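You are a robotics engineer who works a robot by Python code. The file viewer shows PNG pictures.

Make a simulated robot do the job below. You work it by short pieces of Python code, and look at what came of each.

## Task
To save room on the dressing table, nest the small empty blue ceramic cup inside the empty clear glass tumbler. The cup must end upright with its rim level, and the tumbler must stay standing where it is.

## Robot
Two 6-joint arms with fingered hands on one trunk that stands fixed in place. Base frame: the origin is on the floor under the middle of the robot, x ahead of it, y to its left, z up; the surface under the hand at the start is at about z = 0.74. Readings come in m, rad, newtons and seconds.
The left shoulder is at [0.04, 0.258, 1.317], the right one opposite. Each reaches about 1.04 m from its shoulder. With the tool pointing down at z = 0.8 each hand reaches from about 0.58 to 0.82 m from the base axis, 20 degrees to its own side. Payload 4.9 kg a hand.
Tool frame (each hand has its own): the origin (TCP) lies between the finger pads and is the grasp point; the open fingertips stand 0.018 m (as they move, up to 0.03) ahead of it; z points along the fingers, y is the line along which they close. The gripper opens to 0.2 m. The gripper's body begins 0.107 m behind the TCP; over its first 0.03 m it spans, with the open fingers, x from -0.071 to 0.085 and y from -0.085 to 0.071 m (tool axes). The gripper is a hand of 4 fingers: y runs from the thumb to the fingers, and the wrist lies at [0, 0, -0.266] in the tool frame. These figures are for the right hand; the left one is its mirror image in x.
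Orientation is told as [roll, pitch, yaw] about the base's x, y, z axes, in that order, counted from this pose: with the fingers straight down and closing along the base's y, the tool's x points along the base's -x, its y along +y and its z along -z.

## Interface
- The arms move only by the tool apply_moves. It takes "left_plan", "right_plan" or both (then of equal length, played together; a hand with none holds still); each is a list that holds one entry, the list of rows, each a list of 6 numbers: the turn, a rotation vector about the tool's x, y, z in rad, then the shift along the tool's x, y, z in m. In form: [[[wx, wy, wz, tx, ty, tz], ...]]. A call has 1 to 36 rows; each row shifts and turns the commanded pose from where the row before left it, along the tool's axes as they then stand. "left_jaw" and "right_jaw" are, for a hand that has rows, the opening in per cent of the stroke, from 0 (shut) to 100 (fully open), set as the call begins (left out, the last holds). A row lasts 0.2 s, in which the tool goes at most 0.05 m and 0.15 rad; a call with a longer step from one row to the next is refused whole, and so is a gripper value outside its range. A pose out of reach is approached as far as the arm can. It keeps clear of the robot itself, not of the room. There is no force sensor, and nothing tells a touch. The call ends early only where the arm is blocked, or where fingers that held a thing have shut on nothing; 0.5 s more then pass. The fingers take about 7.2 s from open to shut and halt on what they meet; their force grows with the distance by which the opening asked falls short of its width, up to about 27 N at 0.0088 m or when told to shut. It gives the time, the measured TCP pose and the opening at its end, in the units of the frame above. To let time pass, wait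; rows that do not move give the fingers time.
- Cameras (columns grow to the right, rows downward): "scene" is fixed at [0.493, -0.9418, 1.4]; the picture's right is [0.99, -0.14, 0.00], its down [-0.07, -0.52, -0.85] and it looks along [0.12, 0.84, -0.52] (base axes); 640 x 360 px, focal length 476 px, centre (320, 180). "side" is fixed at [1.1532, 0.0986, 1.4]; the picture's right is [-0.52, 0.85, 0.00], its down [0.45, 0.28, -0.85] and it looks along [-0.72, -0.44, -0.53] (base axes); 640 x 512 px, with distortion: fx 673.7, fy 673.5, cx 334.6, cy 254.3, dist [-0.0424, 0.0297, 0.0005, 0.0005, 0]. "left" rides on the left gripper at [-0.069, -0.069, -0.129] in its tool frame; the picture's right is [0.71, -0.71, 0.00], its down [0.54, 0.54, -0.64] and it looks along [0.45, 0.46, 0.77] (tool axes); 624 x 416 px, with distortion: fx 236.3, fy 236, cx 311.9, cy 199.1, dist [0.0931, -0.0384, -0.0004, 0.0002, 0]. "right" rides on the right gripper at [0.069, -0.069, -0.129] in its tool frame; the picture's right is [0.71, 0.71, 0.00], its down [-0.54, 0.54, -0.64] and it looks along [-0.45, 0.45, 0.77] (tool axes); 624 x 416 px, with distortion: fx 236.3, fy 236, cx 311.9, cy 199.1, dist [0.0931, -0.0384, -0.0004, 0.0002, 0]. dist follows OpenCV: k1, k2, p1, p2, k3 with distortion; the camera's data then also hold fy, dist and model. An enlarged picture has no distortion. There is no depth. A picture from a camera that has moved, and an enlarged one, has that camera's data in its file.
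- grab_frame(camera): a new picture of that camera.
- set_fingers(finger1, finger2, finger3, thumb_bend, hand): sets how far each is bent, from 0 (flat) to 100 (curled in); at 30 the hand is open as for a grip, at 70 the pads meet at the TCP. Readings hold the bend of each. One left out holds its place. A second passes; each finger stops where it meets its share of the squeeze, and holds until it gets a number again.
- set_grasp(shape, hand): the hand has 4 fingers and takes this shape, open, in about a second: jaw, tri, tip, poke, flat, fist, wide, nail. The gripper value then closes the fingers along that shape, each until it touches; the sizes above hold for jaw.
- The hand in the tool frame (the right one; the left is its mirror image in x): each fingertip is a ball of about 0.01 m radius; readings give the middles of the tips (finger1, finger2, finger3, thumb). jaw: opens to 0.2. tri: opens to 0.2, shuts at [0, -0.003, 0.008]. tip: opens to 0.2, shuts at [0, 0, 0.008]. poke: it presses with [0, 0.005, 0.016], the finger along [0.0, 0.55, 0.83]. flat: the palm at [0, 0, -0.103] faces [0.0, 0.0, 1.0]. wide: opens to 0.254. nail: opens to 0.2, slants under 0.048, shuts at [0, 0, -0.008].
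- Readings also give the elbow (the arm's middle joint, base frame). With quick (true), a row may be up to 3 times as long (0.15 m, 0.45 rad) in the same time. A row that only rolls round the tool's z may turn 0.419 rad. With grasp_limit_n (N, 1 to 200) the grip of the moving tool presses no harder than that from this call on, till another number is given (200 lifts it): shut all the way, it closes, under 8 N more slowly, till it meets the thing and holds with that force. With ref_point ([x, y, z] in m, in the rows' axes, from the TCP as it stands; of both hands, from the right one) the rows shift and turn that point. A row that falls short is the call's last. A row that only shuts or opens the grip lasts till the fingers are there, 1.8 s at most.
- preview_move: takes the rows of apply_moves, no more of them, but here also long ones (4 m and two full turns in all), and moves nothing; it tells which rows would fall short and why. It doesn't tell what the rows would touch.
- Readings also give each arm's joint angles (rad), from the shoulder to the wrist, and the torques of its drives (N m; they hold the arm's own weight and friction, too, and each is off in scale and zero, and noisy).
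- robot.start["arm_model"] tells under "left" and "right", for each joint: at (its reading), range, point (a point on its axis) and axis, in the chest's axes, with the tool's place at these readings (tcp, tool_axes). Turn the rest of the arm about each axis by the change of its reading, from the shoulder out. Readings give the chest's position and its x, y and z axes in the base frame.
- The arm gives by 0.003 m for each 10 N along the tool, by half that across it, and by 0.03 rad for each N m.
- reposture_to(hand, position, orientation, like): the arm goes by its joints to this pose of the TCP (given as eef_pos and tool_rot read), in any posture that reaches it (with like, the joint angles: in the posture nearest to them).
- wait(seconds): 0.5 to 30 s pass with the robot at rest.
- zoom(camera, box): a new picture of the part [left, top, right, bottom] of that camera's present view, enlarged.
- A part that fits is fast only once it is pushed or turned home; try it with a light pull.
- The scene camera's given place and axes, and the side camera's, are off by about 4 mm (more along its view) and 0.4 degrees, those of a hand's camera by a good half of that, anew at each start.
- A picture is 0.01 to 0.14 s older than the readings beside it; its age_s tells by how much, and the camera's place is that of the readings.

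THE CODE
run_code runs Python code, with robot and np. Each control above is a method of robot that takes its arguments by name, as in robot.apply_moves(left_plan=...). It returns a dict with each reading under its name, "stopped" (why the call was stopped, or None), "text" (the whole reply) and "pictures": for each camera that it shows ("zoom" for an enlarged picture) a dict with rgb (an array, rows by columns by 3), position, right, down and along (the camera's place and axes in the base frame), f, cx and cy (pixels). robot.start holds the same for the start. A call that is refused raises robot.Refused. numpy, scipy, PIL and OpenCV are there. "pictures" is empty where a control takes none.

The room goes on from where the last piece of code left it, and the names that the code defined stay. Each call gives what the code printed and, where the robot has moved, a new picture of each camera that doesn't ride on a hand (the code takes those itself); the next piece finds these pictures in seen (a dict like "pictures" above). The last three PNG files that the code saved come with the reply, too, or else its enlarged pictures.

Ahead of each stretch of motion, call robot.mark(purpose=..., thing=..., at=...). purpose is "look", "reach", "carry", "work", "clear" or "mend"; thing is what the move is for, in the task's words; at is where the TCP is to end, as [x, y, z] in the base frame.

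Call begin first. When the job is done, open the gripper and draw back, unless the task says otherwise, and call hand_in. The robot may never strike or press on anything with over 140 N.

Request:
begin()

```text
The code runs in /workdir/runs/start0.
time: 0.0
left_eef_pos: [0.7374, -0.0235, 1.1398]
left_tool_rot: [0.001, -0.002, -0.426]
left_width: 0.1998
left_shape: jaw
left_bend: [30.0, 30.0, 30.0, 30.0]
left_fingertips: [[-0.1098, 0.0003, 0.0073], [0.0006, 0.1096, 0.0083], [0.1095, 0.0005, 0.0078], [-0.0002, -0.1101, 0.0077]]
left_joint angles: [1.365, -0.4, 0.0, 0.595, 0.976, -2.599, 2.566]
left_joint torques: [33.1, -2.55, 1.63, 15.62, -0.07, -0.18, -0.09]
left_elbow: [0.383, 0.1133, 1.2791]
right_eef_pos: [0.448, -0.5094, 1.1247]
right_tool_rot: [0.001, 0.0, -0.428]
right_width: 0.1999
right_shape: jaw
right_bend: [30.0, 30.0, 30.0, 30.0]
right_fingertips: [[0.1096, -0.0001, 0.0075], [0.0003, 0.1093, 0.0073], [-0.1091, 0.0003, 0.0084], [0.0001, -0.1096, 0.0083]]
right_joint angles: [0.126, 1.658, 0.0, 1.962, -2.121, 2.032, 1.709]
right_joint torques: [15.03, 21.15, -0.71, 0.83, -0.36, 0.14, 0.07]
right_elbow: [0.0683, -0.6299, 1.3506]
chest position: [0.0004, 0.0009, 1.3167]
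chest axes: [[1.0, 0.0, 0.0], [0.0, 1.0, 0.0], [0.0, 0.0, 1.0]]
at 0 s; pictures: scene, side
```

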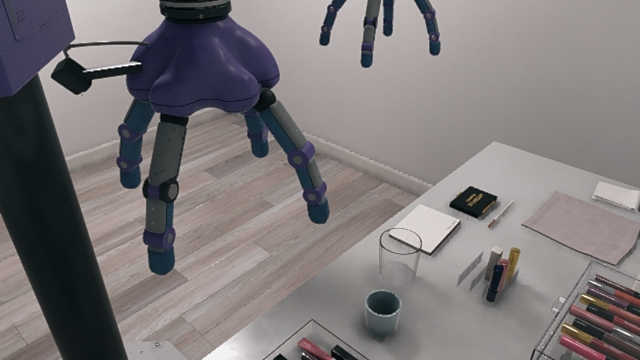

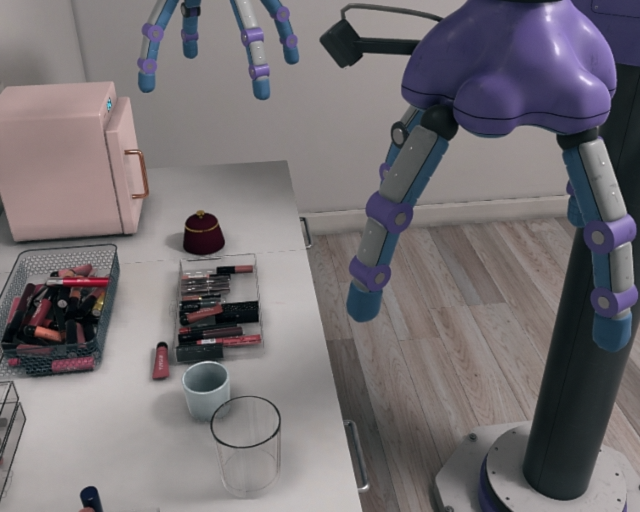

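```python
from PIL import Image
import cv2
print(robot.start.keys())
print(robot.start['arm_model'])
for k,v in robot.start['pictures'].items():
    print(k,{a:b for a,b in v.items() if a!='rgb'})
z1=robot.zoom(camera='scene',box=[330,215,465,350])
z2=robot.zoom(camera='side',box=[155,345,315,505])
for n,z in (('z1',z1),('z2',z2)):
    p=z['pictures']['zoom']
    print({a:b for a,b in p.items() if a!='rgb'},p['rgb'].shape)
    Image.fromarray(p['rgb']).save(n+'.png')
```

```text
dict_keys(['stopped', 'text', 'time', 'left_eef_pos', 'left_tool_rot', 'left_width', 'left_shape', 'left_bend', 'left_fingertips', 'left_joint angles', 'left_joint torques', 'left_elbow', 'right_eef_pos', 'right_tool_rot', 'right_width', 'right_shape', 'right_bend', 'right_fingertips', 'right_joint angles', 'right_joint torques', 'right_elbow', 'chest position', 'chest axes', 'pictures', 'arm_model'])
{'left': {'at': [1.36432, -0.40055, 0.0, 0.59603, 0.97529, -2.5988, 2.56563], 'range': [[-1.15192, 2.96706], [-0.40143, 2.56563], [0.0, 0.0], [0.03491, 2.51327], [-2.86234, 2.86234], [-2.86234, 2.86234], [-3.00197, 3.00197]], 'point': [[0.04, 0.1816, 0.0], [0.04, 0.2581, 0.0], [0.1409, 0.2144, -0.0211], [0.383, 0.1126, -0.0384], [0.5037, 0.0643, -0.0184], [0.7366, -0.0229, 0.088], [0.7367, -0.0229, 0.033]], 'axis': [[0.0, -1.0, 0.0], [0.2051, 0.0, 0.9787], [0.0, 0.0, 0.0], [-0.3816, -0.9209, 0.08], [-0.861, 0.3227, -0.3931], [-0.857, -0.129, 0.4988], [-0.0015, -0.0003, 1.0]], 'slides': [False, False, False, False, False, False, False], 'tcp': [0.737, -0.0229, -0.1777], 'tool_axes': [[-0.9104, 0.4137, -0.0013], [0.4137, 0.9104, 0.0009], [0.0015, 0.0003, -1.0]]}, 'right': {'at': [0.12497, 1.65754, 0.0, 1.96088, -2.12145, 2.03087, 1.70938], 'range': [[-1.15192, 2.96706], [-0.40143, 2.56563], [0.0, 0.0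], [0.03491, 2.51327], [-2.86234, 2.86234], [-2.86234, 2.86234], [-3.00197, 3.00197]], 'point': [[0.04, -0.1817, 0.0], [0.04, -0.2581, 0.0], [0.0388, -0.3697, 0.0096], [0.0685, -0.6299, 0.0361], [0.1979, -0.6118, 0.0508], [0.4472, -0.5093, 0.0732], [0.4472, -0.5093, 0.0182]], 'axis': [[0.0, -1.0, 0.0], [-0.9922, 0.0, -0.1247], [0.0, 0.0, 0.0], [-0.1242, 0.0866, 0.9885], [0.9218, 0.3789, 0.0827], [0.2462, 0.8302, -0.5001], [-0.0002, 0.0001, -1.0]], 'slides': [False, False, False, False, False, False, False], 'tcp': [0.4472, -0.5093, -0.1925], 'tool_axes': [[-0.9102, 0.4141, 0.0002], [0.4141, 0.9102, 0.0], [-0.0002, 0.0001, -1.0]]}}
scene {'position': array([ 0.493 , -0.9418,  1.4   ]), 'right': array([ 0.9903, -0.1386,  0.    ]), 'down': array([-0.0725, -0.5178, -0.8524]), 'along': array([ 0.1182,  0.8442, -0.5228]), 'f': 475.7, 'cx': 320.0, 'cy': 180.0, 'age_s': 0.028}
right {'position': array([ 0.354 , -0.5444,  1.2541]), 'right': array([-3.516e-01,  9.361e-01, -5.000e-04]), 'down': array([0.7176, 0.2698, 0.642 ]), 'along': array([ 0.6012,  0.2254, -0.7666]), 'f': 236.3, 'cx': 311.9, 'cy': 199.1, 'fy': 236.0, 'dist': array([ 0.0931, -0.0384, -0.0004,  0.0002,  0.    ]), 'model': 'radial', 'age_s': 0.034}
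left {'position': array([ 0.7727, -0.1147,  1.2686]), 'right': array([-9.368e-01, -3.499e-01,  8.000e-04]), 'down': array([-0.2678,  0.7184,  0.6421]), 'along': array([-0.2252,  0.6013, -0.7666]), 'f': 236.3, 'cx': 311.9, 'cy': 199.1, 'fy': 236.0, 'dist': array([ 0.0931, -0.0384, -0.0004,  0.0002,  0.    ]), 'model': 'radial', 'age_s': 0.038}
side {'position': array([1.1532, 0.0986, 1.4   ]), 'right': array([-0.5196,  0.8544,  0.    ]), 'down': array([ 0.4537,  0.2759, -0.8473]), 'along': array([-0.724 , -0.4402, -0.531 ]), 'f': 673.7, 'cx': 334.6, 'cy': 254.3, 'fy': 673.5, 'dist': array([-0.0424,  0.0297,  0.0005,  0.0005,  0.    ]), 'model': 'radial', 'age_s': 0.043}
{'position': array([ 0.493 , -0.9418,  1.4   ]), 'right': array([ 0.9903, -0.1386,  0.    ]), 'down': array([-0.0725, -0.5178, -0.8524]), 'along': array([ 0.1182,  0.8442, -0.5228]), 'f': 1268.6, 'cx': 113.3, 'cy': -93.3, 'age_s': 0.028} (360, 640, 3)
{'position': array([1.1532, 0.0986, 1.4   ]), 'right': array([-0.5196,  0.8544,  0.    ]), 'down': array([ 0.4537,  0.2759, -0.8473]), 'along': array([-0.724 , -0.4402, -0.531 ]), 'f': 2131.0, 'cx': 637.3, 'cy': -287.1, 'age_s': 0.043} (512, 640, 3)
at 0 s; pictures: z1.png, z2.png
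```

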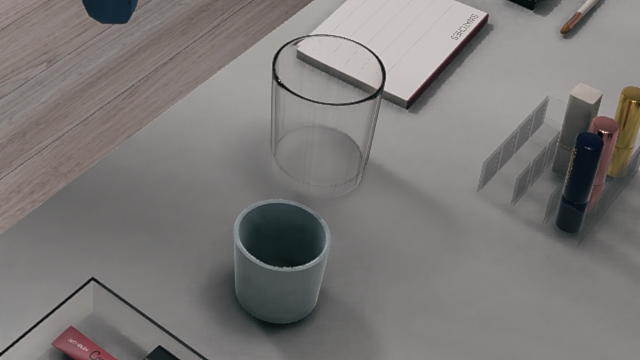

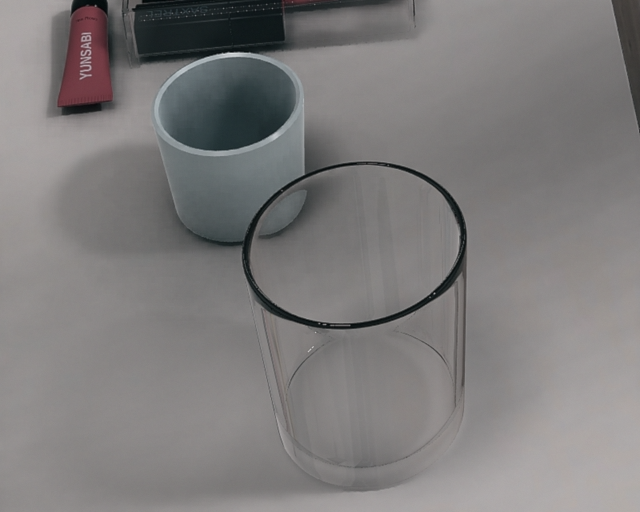

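```python
Z={}
def zm(name,cam,box,up=2):
    z=robot.zoom(camera=cam,box=box); p=z['pictures']['zoom']; Z[name]=p
    im=Image.fromarray(p['rgb']); im=im.resize((im.width*up,im.height*up),Image.BICUBIC); im.save(name+'.png')
    print(name,p['f'],p['cx'],p['cy'],p['rgb'].shape)
    return p
zm('sc_cup','scene',[330,283,437,343])
zm('sc_gl','scene',[340,222,464,292])
zm('si_cup','side',[153,348,260,434])
```

```text
sc_cup 2845.5 -59.8 -615.5 (360, 640, 3)
sc_gl 2446.7 -101.7 -216.0 (360, 640, 3)
si_cup 3968.1 1077.9 -552.7 (512, 640, 3)
at 0 s; pictures: sc_cup.png, sc_gl.png, si_cup.png
```

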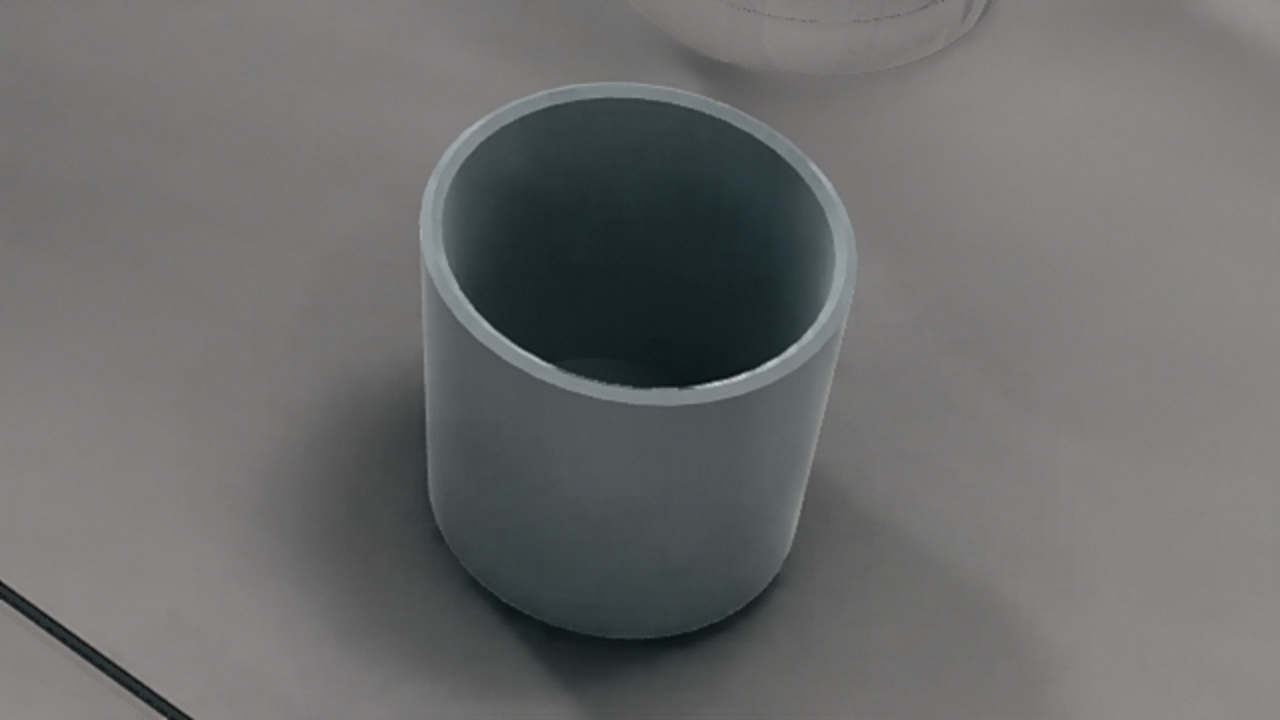

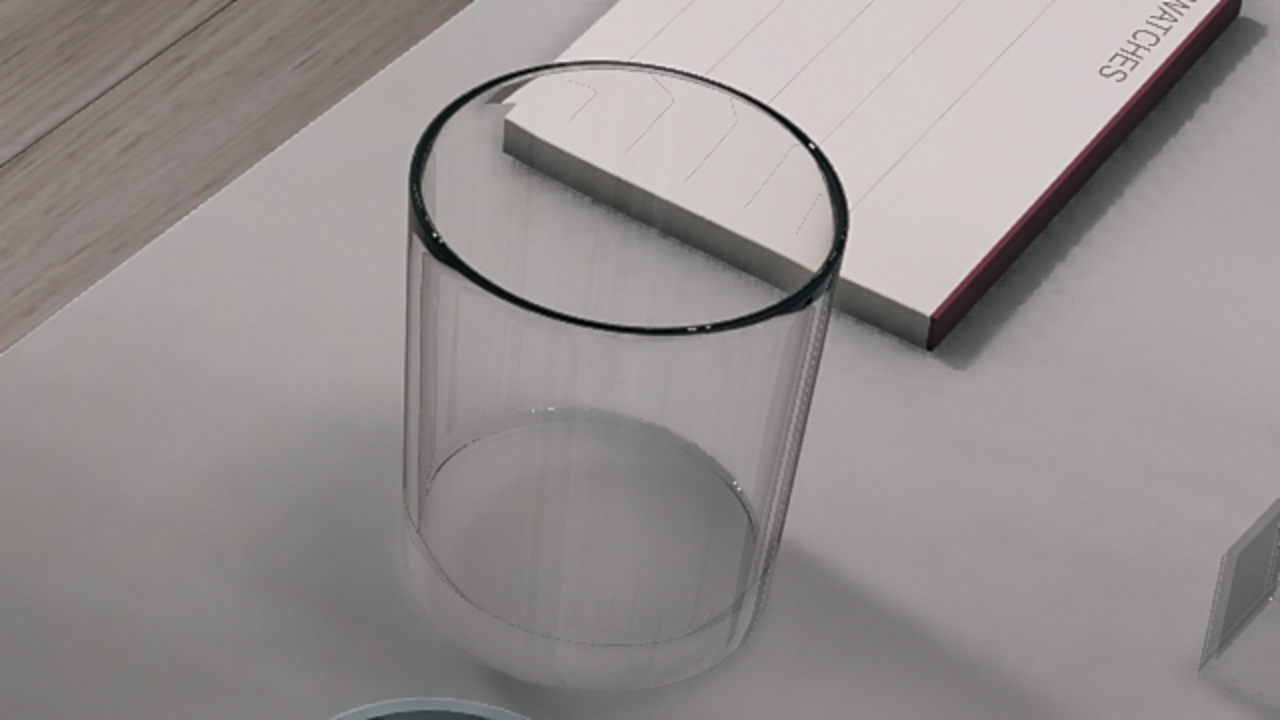

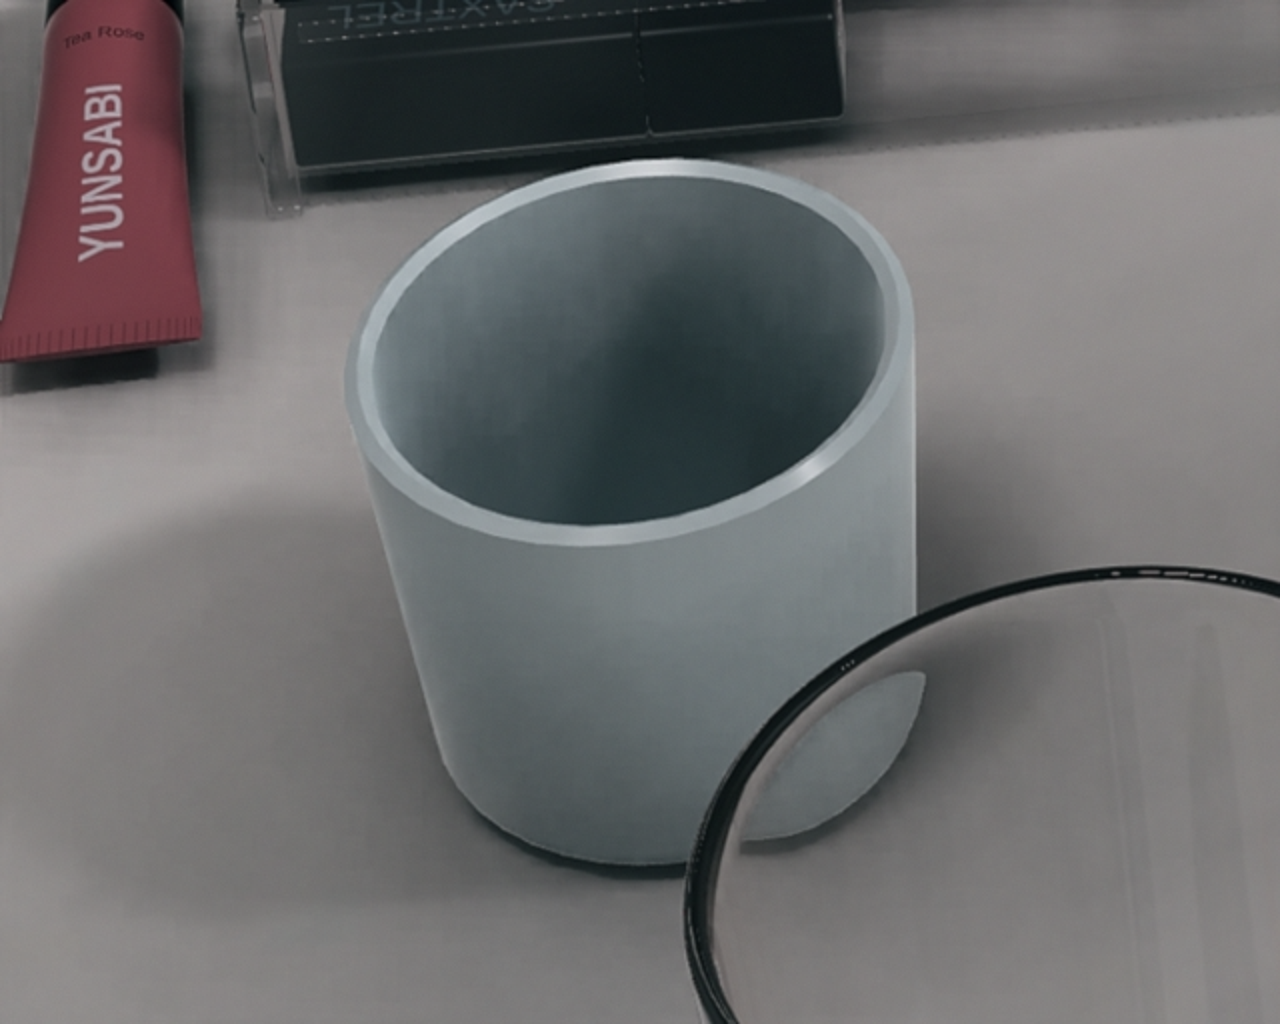

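```python
zm('si_gl','side',[175,390,315,502])
for h in ('left','right'):
    im=Image.fromarray(robot.start['pictures'][h]['rgb']); im.resize((1248,832),Image.BICUBIC).save(h+'.png')
```

```text
si_gl 3037.8 726.6 -613.0 (512, 640, 3)
at 0 s; pictures: si_gl.png, left.png, right.png
```

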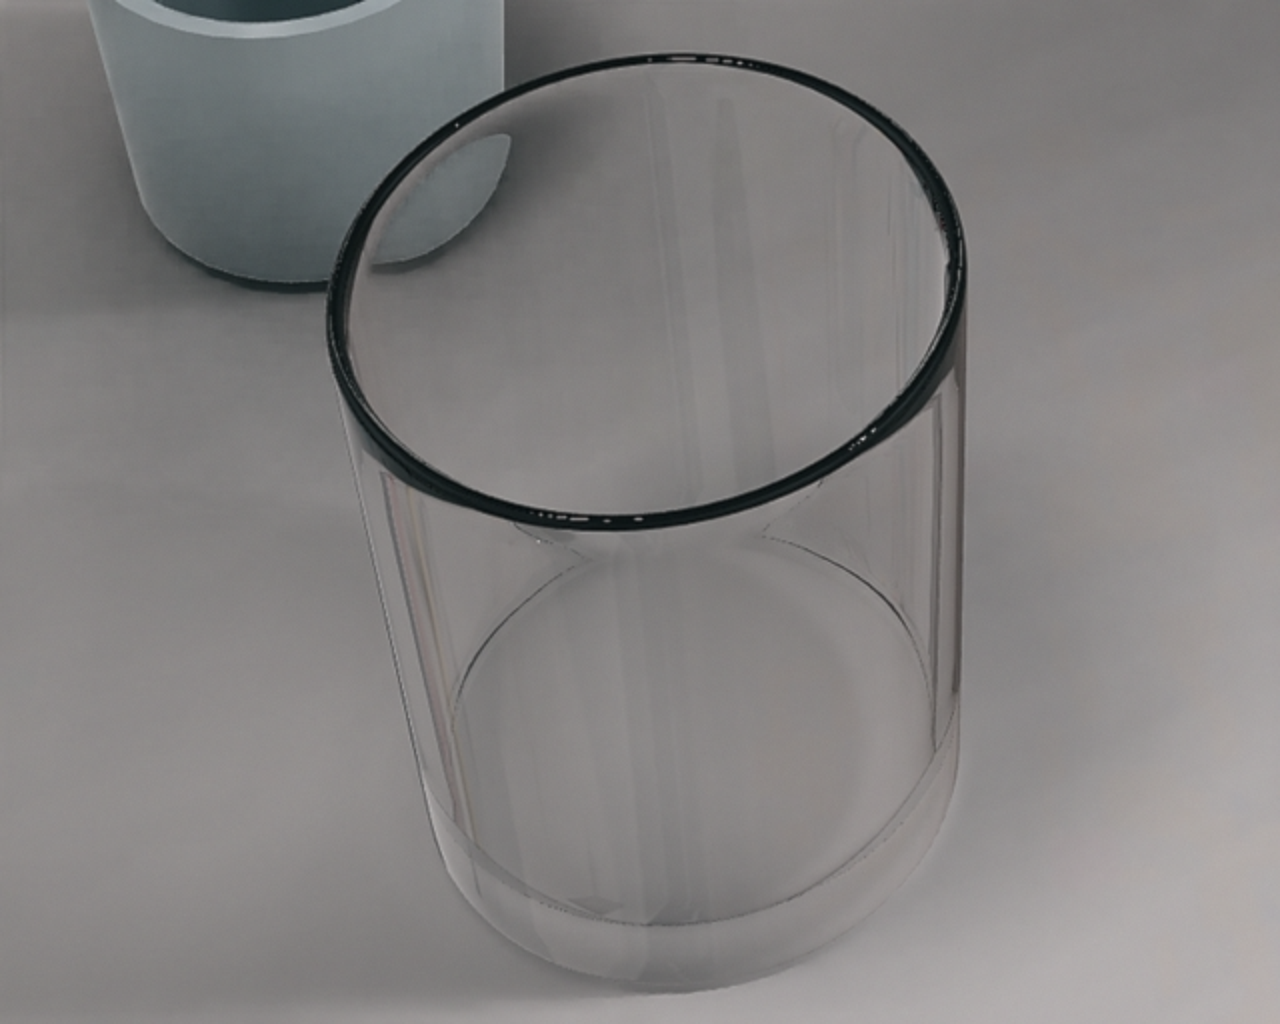

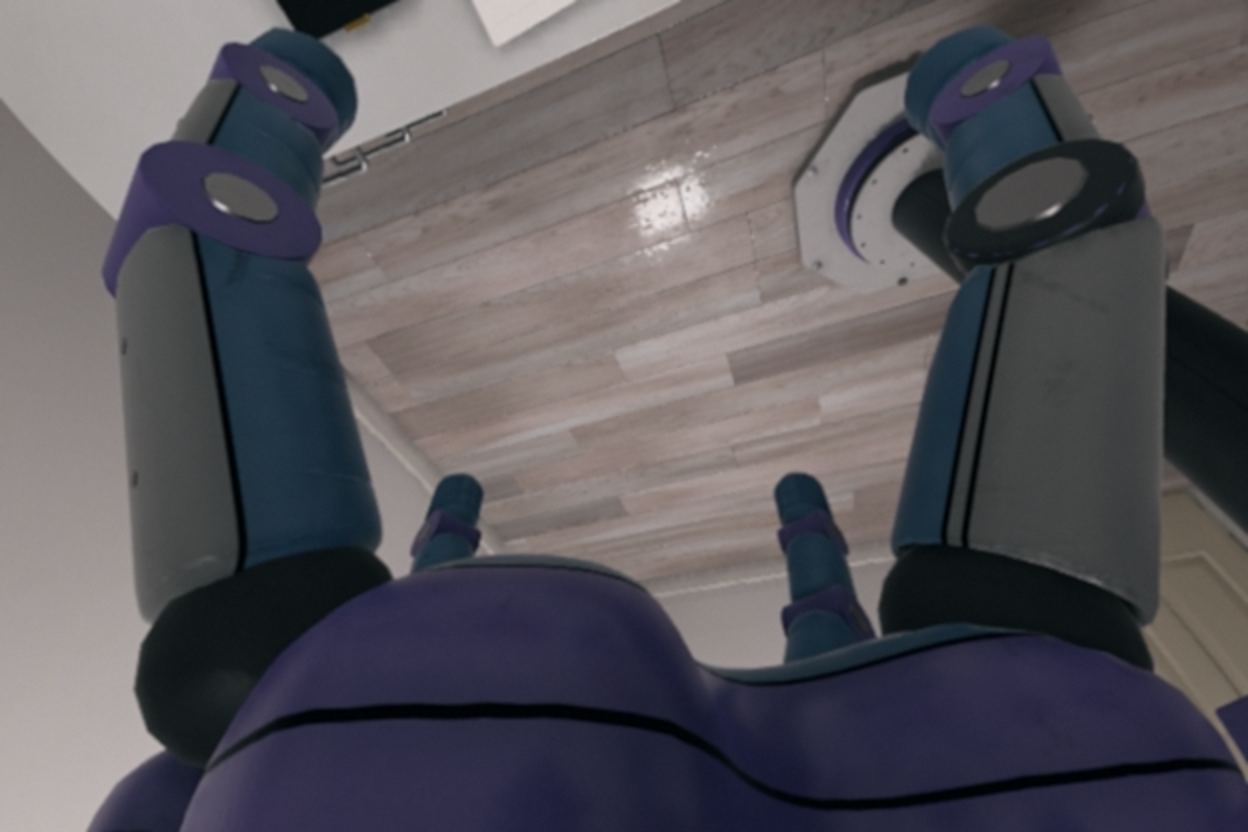

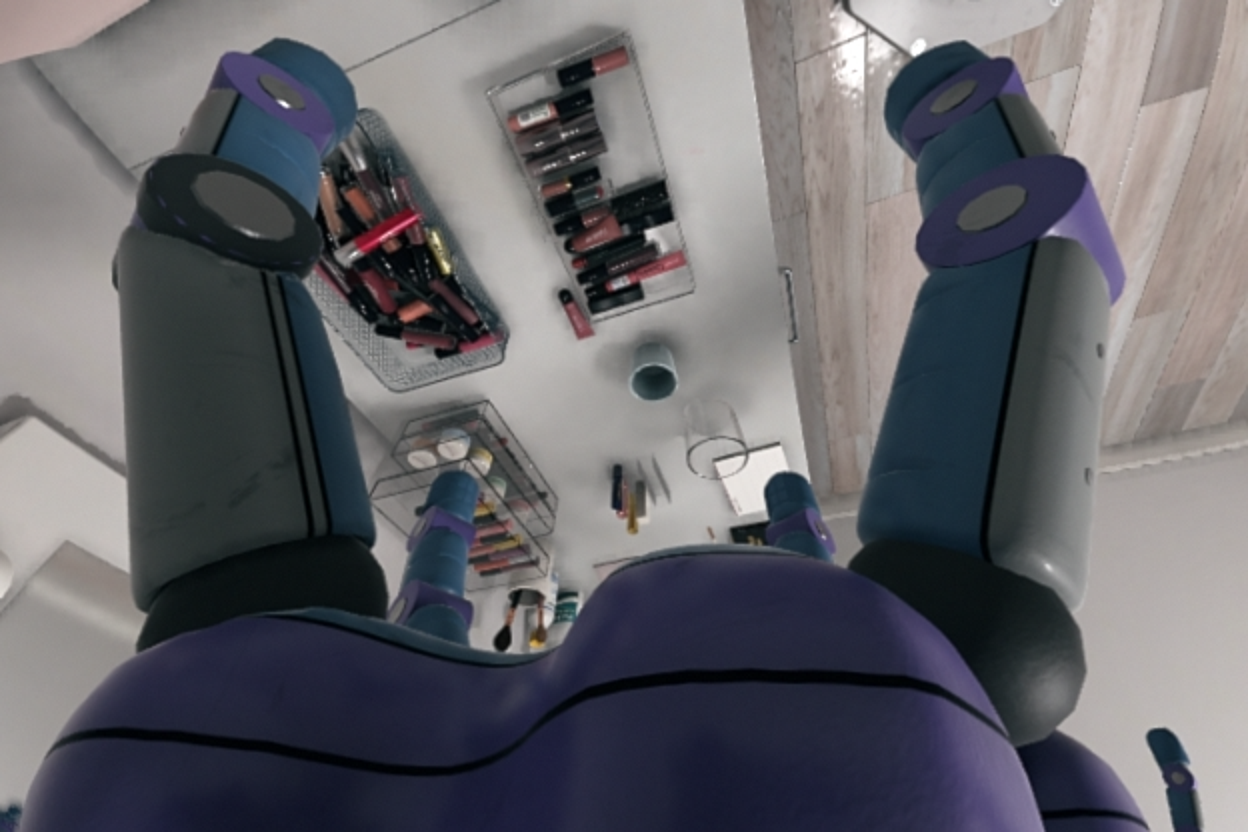

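```python
from scipy.optimize import least_squares
def ray(p,u,v):
    d=p['along']+p['right']*(u-p['cx'])/p['f']+p['down']*(v-p['cy'])/p.get('fy',p['f'])
    return d/np.linalg.norm(d)
def onz(p,u,v,z):
    d=ray(p,u,v); return p['position']+d*(z-p['position'][2])/d[2]
def proj(p,X):
    d=np.asarray(X)-p['position']; a=d@p['along']
    return np.stack([p['cx']+p['f']*(d@p['right'])/a,p['cy']+p.get('fy',p['f'])*(d@p['down'])/a],-1)
pts={
'sc_cup':[(420,225),(430,178),(470,127),(530,95),(610,82),(700,95),(780,135),(835,190),(857,260),(838,325),(770,380),(665,405),(560,387),(480,338),(435,280)],
'si_cup':[(346,390),(365,315),(420,245),(520,186),(660,158),(770,171),(860,217),(905,280),(914,335),(890,410),(820,478),(700,531),(585,546),(470,529),(380,472)],
'sc_gl':[(409,190),(425,130),(480,85),(540,66),(605,60),(700,73),(780,110),(830,160),(849,220),(660,336),(560,319),(740,327)],
'si_gl':[(327,320),(345,235),(400,160),(500,92),(600,61),(690,53),(790,68),(880,110),(945,180),(967,270),(610,531),(720,519),(520,521)],
}
def fitc(name,z,P=None):
    p=Z[name]; Q=np.array([onz(p,u/2,v/2,z) for u,v in (P or pts[name])])[:,:2]
    r=least_squares(lambda c:np.hypot(*(Q-c[:2]).T)-c[2],[*Q.mean(0),0.03])
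    return r.x,np.abs(r.fun).max()
for o in ('cup','gl'):
    for z in np.arange(0.79,0.87,0.01):
        a,ea=fitc('sc_'+o,z); b,eb=fitc('si_'+o,z)
        print(o,round(z,3),a.round(4),b.round(4),round(ea,4),round(eb,4),np.linalg.norm(a[:2]-b[:2]).round(4))
```

```text
cup 0.79 [ 0.6829 -0.3734  0.0312] [ 0.672  -0.3938  0.0316] 0.0002 0.0004 0.0231
cup 0.8 [ 0.6798 -0.3828  0.0307] [ 0.6799 -0.3857  0.0311] 0.0002 0.0004 0.003
cup 0.81 [ 0.6767 -0.3921  0.0302] [ 0.6878 -0.3777  0.0306] 0.0002 0.0004 0.0182
cup 0.82 [ 0.6736 -0.4014  0.0297] [ 0.6957 -0.3696  0.0301] 0.0002 0.0004 0.0388
cup 0.83 [ 0.6704 -0.4107  0.0292] [ 0.7036 -0.3615  0.0295] 0.0002 0.0004 0.0593
cup 0.84 [ 0.6673 -0.42    0.0287] [ 0.7115 -0.3534  0.029 ] 0.0002 0.0004 0.0799
cup 0.85 [ 0.6642 -0.4293  0.0282] [ 0.7194 -0.3454  0.0285] 0.0002 0.0004 0.1005
cup 0.86 [ 0.6611 -0.4387  0.0276] [ 0.7273 -0.3373  0.028 ] 0.0002 0.0004 0.121
gl 0.79 [ 0.761 -0.213  0.043] [ 0.7067 -0.3005  0.0434] 0.0005 0.0004 0.1029
gl 0.8 [ 0.7566 -0.225   0.0423] [ 0.714  -0.2939  0.0427] 0.0005 0.0004 0.081
gl 0.81 [ 0.7522 -0.2369  0.0416] [ 0.7213 -0.2874  0.042 ] 0.0005 0.0004 0.0592
gl 0.82 [ 0.7478 -0.2488  0.0409] [ 0.7287 -0.2808  0.0413] 0.0005 0.0004 0.0373
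gl 0.83 [ 0.7434 -0.2608  0.0402] [ 0.736  -0.2743  0.0406] 0.0004 0.0004 0.0154
gl 0.84 [ 0.739  -0.2727  0.0395] [ 0.7433 -0.2678  0.0399] 0.0004 0.0004 0.0066
gl 0.85 [ 0.7346 -0.2847  0.0388] [ 0.7506 -0.2612  0.0392] 0.0004 0.0004 0.0284
gl 0.86 [ 0.7302 -0.2966  0.0381] [ 0.7579 -0.2547  0.0384] 0.0004 0.0004 0.0503
at 0 s; pictures: none, as the robot has not moved
```

```python
C=np.array([0.680,-0.3843]); G=np.array([0.7407,-0.2694])
def zfit(name,P,c,r):
    p=Z[name]
    f=lambda z:[np.hypot(*(onz(p,u/2,v/2,z[0])[:2]-c))-r for u,v in P]
    s=least_squares(f,[0.75]); return s.x.round(4),np.round(s.fun,4)
def zrfit(name,P,c):
    p=Z[name]
    f=lambda z:[np.hypot(*(onz(p,u/2,v/2,z[0])[:2]-c))-z[1] for u,v in P]
    s=least_squares(f,[0.75,0.03]); return s.x.round(4),np.round(s.fun,4)
cs=fitc('sc_cup',0.8012)[0][:2]; ci=fitc('si_cup',0.8012)[0][:2]; gs=fitc('sc_gl',0.837)[0][:2]; gi=fitc('si_gl',0.837)[0][:2]
print(cs,ci,gs,gi)
print('cup base',zrfit('sc_cup',[(430,500),(450,550),(500,600),(560,628),(635,639),(700,629),(760,595),(790,550)],cs))
print('cup base',zrfit('si_cup',[(443,765),(470,805),(530,843),(600,861),(680,863)],ci))
print('cup inner',fitc('sc_cup',0.8012,[(443,225),(470,155),(540,108),(615,97),(700,111),(790,165),(835,255),(800,337),(665,389),(550,364),(470,300)]))
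print('cup inner',fitc('si_cup',0.8012,[(373,380),(420,275),(520,208),(670,176),(800,203),(884,320),(830,435),(700,508),(590,525),(450,495)]))
print('gl base',zrfit('sc_gl',[(430,625),(490,667),(600,692),(690,681),(745,643)],gs))
print('gl base',zrfit('si_gl',[(447,875),(490,930),(570,977),(670,993),(780,970),(880,910),(945,820)],gi))
print('gl floor',zrfit('sc_gl',[(420,545),(460,595),(530,633),(610,645),(690,634),(750,592)],gs))
print('gl floor',zrfit('si_gl',[(470,850),(540,898),(610,920),(680,925),(780,905),(870,848),(930,765)],gi))
print('gl inner',fitc('si_gl',0.837,[(347,325),(600,71),(690,65),(790,80),(948,275),(610,514),(720,502),(500,104)]))
zm('h1','scene',[30,0,400,290]); zm('h2','side',[300,20,640,360]); zm('h3','side',[120,0,320,120])
```

```text
[ 0.67941577 -0.38387425] [ 0.68086919 -0.38475586] [ 0.74030663 -0.26915942] [ 0.74110185 -0.26972566]
cup base (array([0.7493, 0.0269]), array([ 0.0001,  0.0001,  0.0001, -0.    , -0.0001, -0.0001, -0.    ,
       -0.0002]))
cup base (array([0.75  , 0.0273]), array([ 0.    ,  0.0001, -0.0001, -0.0001,  0.0002]))
cup inner (array([ 0.67943692, -0.38393888,  0.02762209]), np.float64(0.0002850549103547463))
cup inner (array([ 0.68084249, -0.38499635,  0.02785871]), np.float64(0.00017835140133155847))
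gl base (array([0.7464, 0.035 ]), array([ 0.0011,  0.0004, -0.0006, -0.0002, -0.0007]))
gl base (array([0.7461, 0.0348]), array([ 0.0002,  0.0001,  0.0003,  0.0003, -0.0002, -0.0004, -0.0003]))
gl floor (array([0.7573, 0.0337]), array([ 0.0004,  0.0004,  0.0003, -0.0004, -0.0002, -0.0005]))
gl floor (array([0.7573, 0.0336]), array([ 0.0005, -0.0001, -0.0001,  0.    ,  0.0002, -0.0002, -0.0003]))
gl inner (array([ 0.74078771, -0.26992584,  0.03782032]), np.float64(0.000504235391203027))
h1 590.6 397.2 223.4 (360, 640, 3)
h2 1004.1 132.9 353.2 (512, 640, 3)
h3 2133.5 686.2 861.8 (512, 640, 3)
at 0 s; pictures: h1.png, h2.png, h3.png
```

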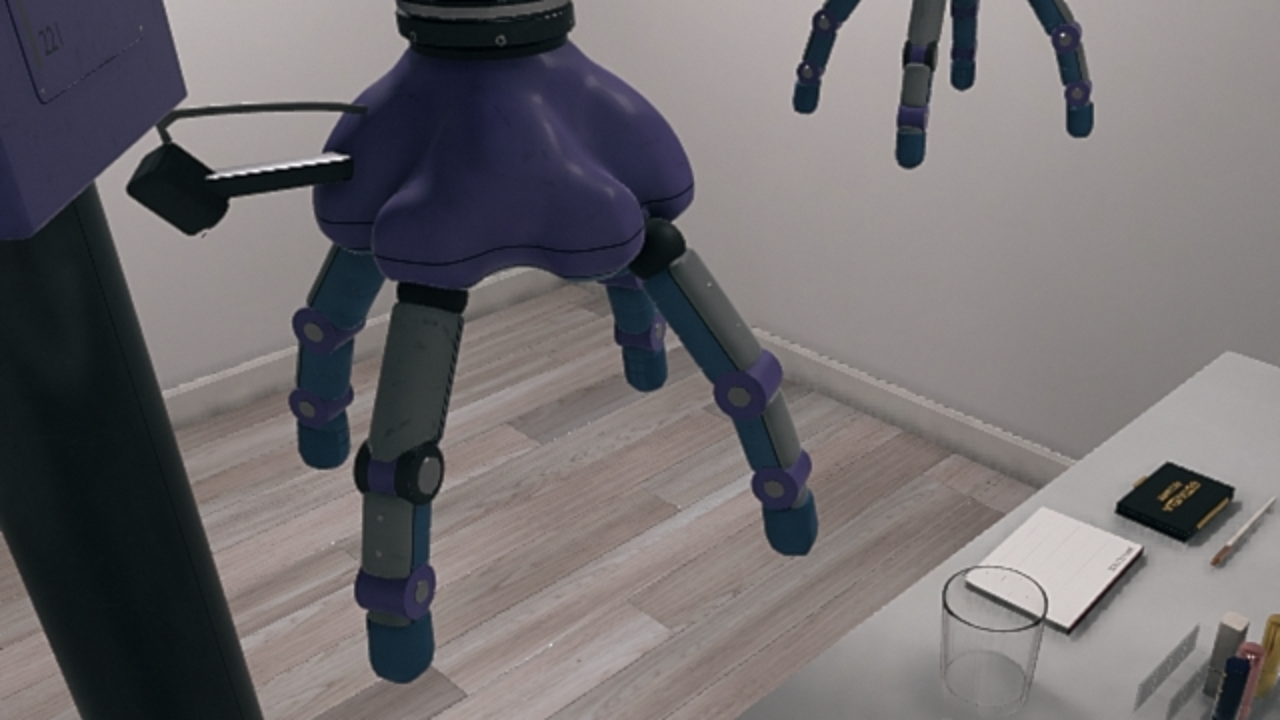

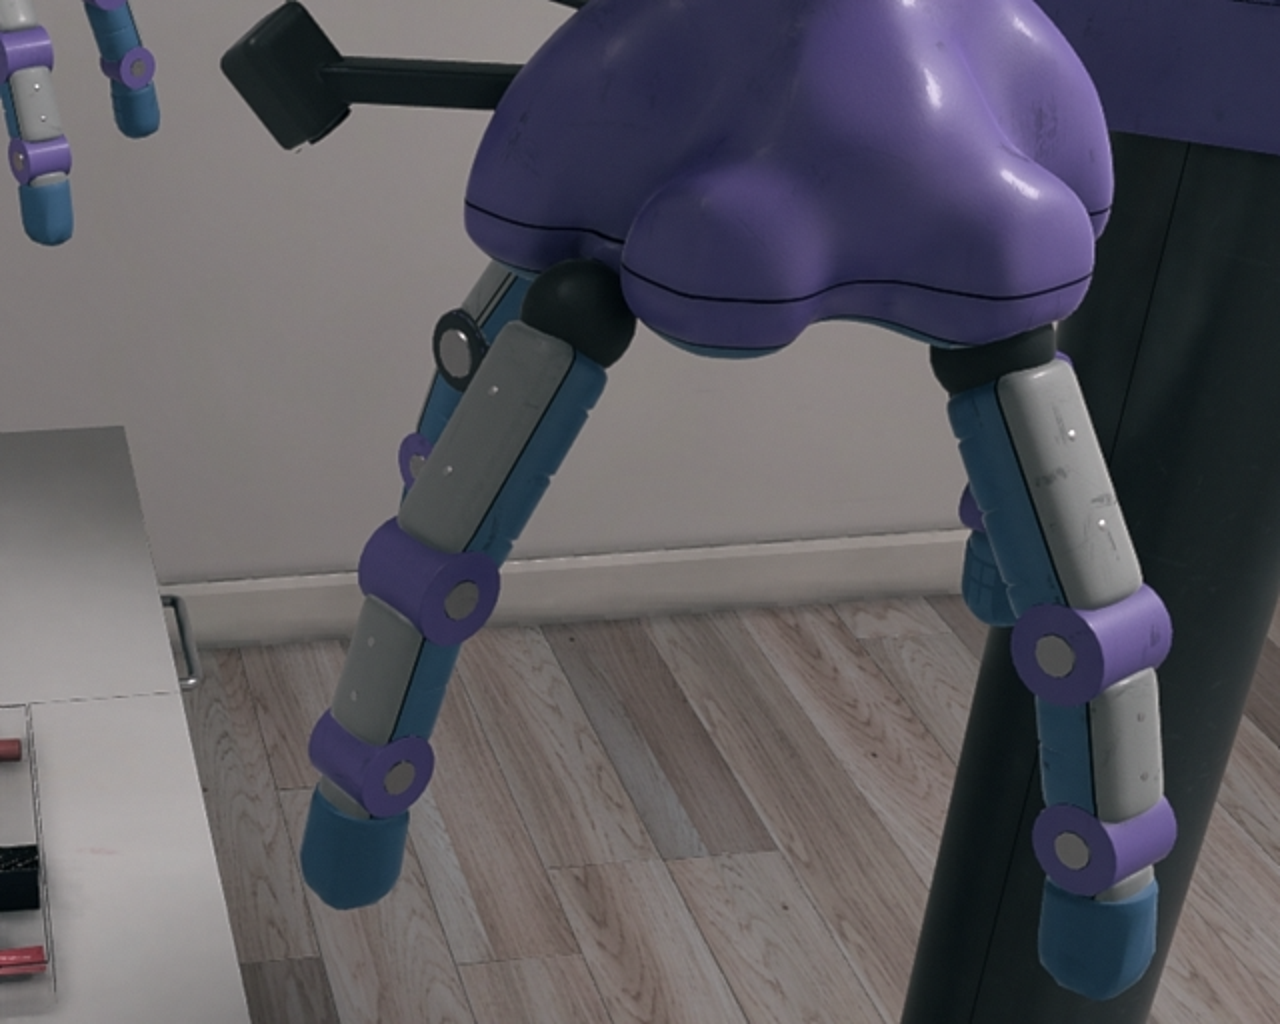

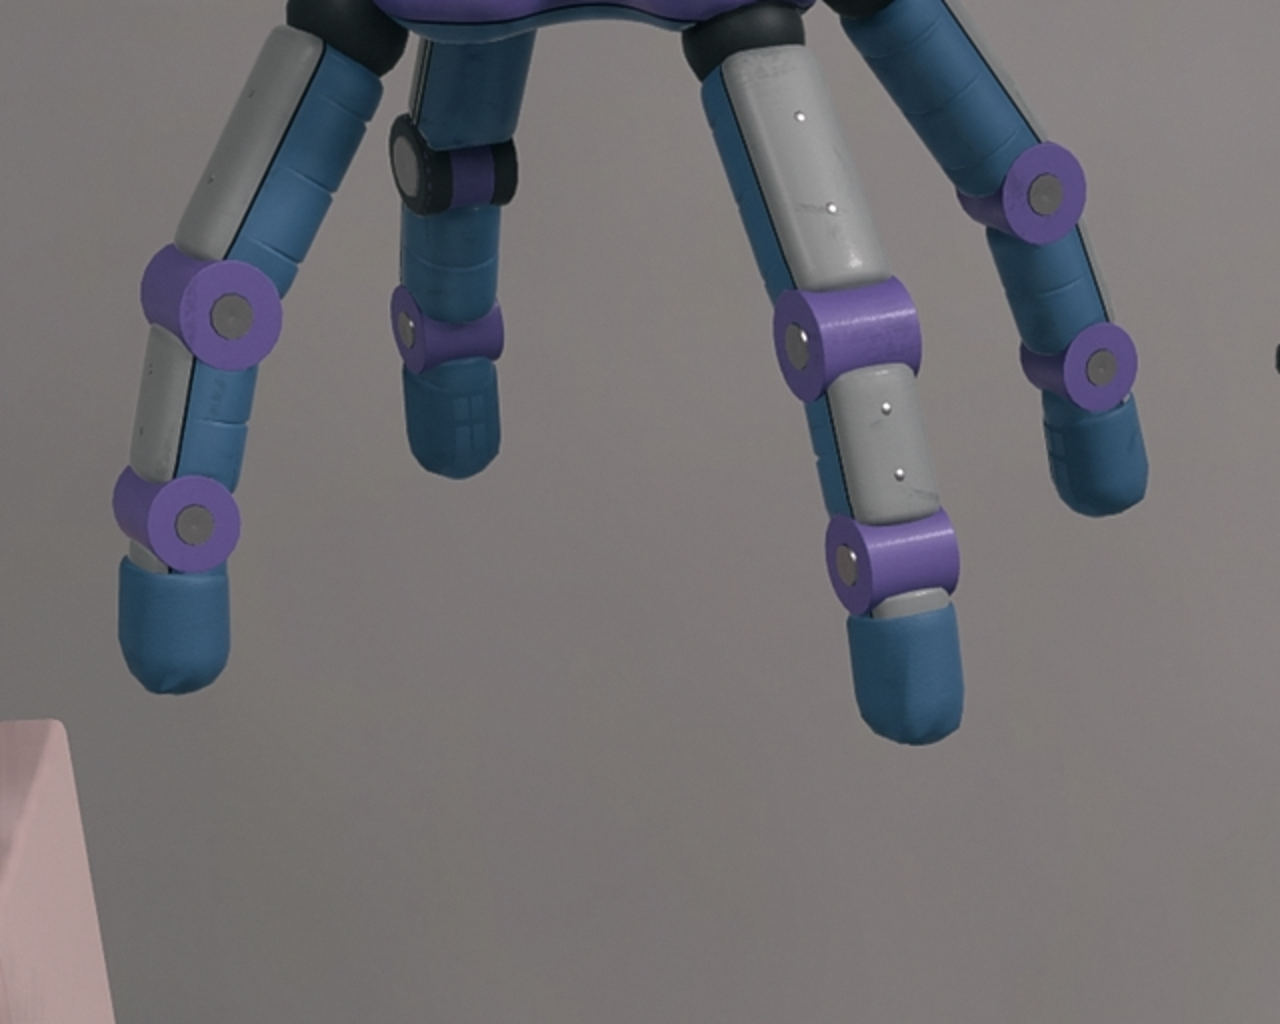

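```python
from scipy.spatial.transform import Rotation as Rot
R0=np.diag([-1.,1,-1])
def Rof(rpy): return Rot.from_euler('xyz',rpy).as_matrix()@R0
st=robot.start
Rr=Rof(st['right_tool_rot']); pr=np.array(st['right_eef_pos']); print(Rr.T)
def plane_pt(p,u,v,R,t,axis,off):
    o=R.T@(p['position']-t); d=R.T@ray(p,u/2,v/2)
    s=(off-o[axis])/d[axis]; return (o+s*d).round(4)
p=Z['h3']
print('f3',plane_pt(p,232,316,Rr,pr,1,0.012),plane_pt(p,195,524,Rr,pr,1,0.011),plane_pt(p,174,640,Rr,pr,1,0),plane_pt(p,347,15,Rr,pr,1,0))
print('f1',plane_pt(p,1045,194,Rr,pr,1,0.012),plane_pt(p,1101,368,Rr,pr,1,0.011),plane_pt(p,1099,468,Rr,pr,1,0))
p=Z['h1']
print('f3',plane_pt(p,738,397,Rr,pr,1,-0.012),plane_pt(p,774,490,Rr,pr,1,-0.011),plane_pt(p,792,530,Rr,pr,1,0),plane_pt(p,657,247,Rr,pr,1,0))
Rl=Rof(st['left_tool_rot']); pl=np.array(st['left_eef_pos'])
p=Z['h2']
print('l',plane_pt(p,461,600,Rl,pl,1,0.012),plane_pt(p,399,777,Rl,pl,1,0.011),plane_pt(p,351,860,Rl,pl,1,0),plane_pt(p,578,314,Rl,pl,1,0))
print(st['text'])
print([m for m in dir(robot) if not m.startswith('_')])
```

```text
[[-9.09797673e-01  4.15052038e-01  2.71050543e-20]
 [ 4.15051831e-01  9.09797218e-01  9.99999833e-04]
 [ 4.15051969e-04  9.09797521e-04 -9.99999500e-01]]
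f3 [-0.0935  0.012  -0.0647] [-0.1066  0.011  -0.0257] [-0.1108  0.      0.    ] [-0.0577  0.     -0.115 ]
f1 [ 0.0912  0.012  -0.0651] [ 0.1044  0.011  -0.0258] [ 0.1095  0.     -0.0003]
f3 [-0.0907 -0.012  -0.0612] [-0.1041 -0.011  -0.0215] [-0.108   0.      0.0043] [-0.0567  0.     -0.112 ]
l [-0.0957  0.012  -0.0629] [-0.109   0.011  -0.0243] [-0.1126  0.      0.0024] [-0.059   0.     -0.1119]
time: 0.0
left_eef_pos: [0.7374, -0.0235, 1.1398]
left_tool_rot: [0.001, -0.002, -0.426]
left_width: 0.1998
left_shape: jaw
left_bend: [30.0, 30.0, 30.0, 30.0]
left_fingertips: [[-0.1098, 0.0003, 0.0073], [0.0006, 0.1096, 0.0083], [0.1095, 0.0005, 0.0078], [-0.0002, -0.1101, 0.0077]]
left_joint angles: [1.365, -0.4, 0.0, 0.595, 0.976, -2.599, 2.566]
left_joint torques: [33.1, -2.55, 1.63, 15.62, -0.07, -0.18, -0.09]
left_elbow: [0.383, 0.1133, 1.2791]
right_eef_pos: [0.448, -0.5094, 1.1247]
right_tool_rot: [0.001, 0.0, -0.428]
right_width: 0.1999
right_shape: jaw
right_bend: [30.0, 30.0, 30.0, 30.0]
right_fingertips: [[0.1096, -0.0001, 0.0075], [0.0003, 0.1093, 0.0073], [-0.1091, 0.0003, 0.0084], [0.0001, -0.1096, 0.0083]]
right_joint angles: [0.126, 1.658, 0.0, 1.962, -2.121, 2.032, 1.709]
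right_joint torques: [15.03, 21.15, -0.71, 0.83, -0.36, 0.14, 0.07]
right_elbow: [0.0683, -0.6299, 1.3506]
chest position: [0.0004, 0.0009, 1.3167]
chest axes: [[1.0, 0.0, 0.0], [0.0, 1.0, 0.0], [0.0, 0.0, 1.0]]
['Refused', 'start']
at 0 s; pictures: none, as the robot has not moved
```

```python
def projd(p,X):
    d=np.asarray(X)-p['position']; a=d@p['along']; x=(d@p['right'])/a; y=(d@p['down'])/a
    if 'dist' in p:
        k1,k2,p1,p2,k3=p['dist']; r2=x*x+y*y; k=1+k1*r2+k2*r2*r2+k3*r2**3
        x,y=x*k+2*p1*x*y+p2*(r2+2*x*x), y*k+p1*(r2+2*y*y)+2*p2*x*y
    return np.stack([p['cx']+p['f']*x,p['cy']+p.get('fy',p['f'])*y],-1)
zm('a','side',[100,270,400,510]); zm('b','scene',[250,200,534,360])
xs=np.arange(0.45,1.0,0.001); ys=np.arange(-0.1,-0.65,-0.001)
XX,YY=np.meshgrid(xs,ys); P=np.stack([XX,YY,0*XX+0.745],-1)
ims=[]
for p in (st['pictures']['side'],st['pictures']['scene']):
    uv=projd(p,P).astype(np.float32); im=cv2.remap(p['rgb'],uv[...,0],uv[...,1],cv2.INTER_CUBIC)
    for c,r in ((C,0.031),(G,0.04)): cv2.circle(im,(int((c[0]-0.45)*1000),int((-0.1-c[1])*1000)),int(r*1000),(255,255,0),1); cv2.circle(im,(int((c[0]-0.45)*1000),int((-0.1-c[1])*1000)),119,(0,255,0),1)
    ims.append(im)
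Image.fromarray(np.hstack(ims)).save('map.png')
```

```text
a 1423.4 500.8 -33.4 (512, 640, 3)
b 1070.4 158.0 -45.0 (360, 640, 3)
at 0 s; pictures: a.png, b.png, map.png
```

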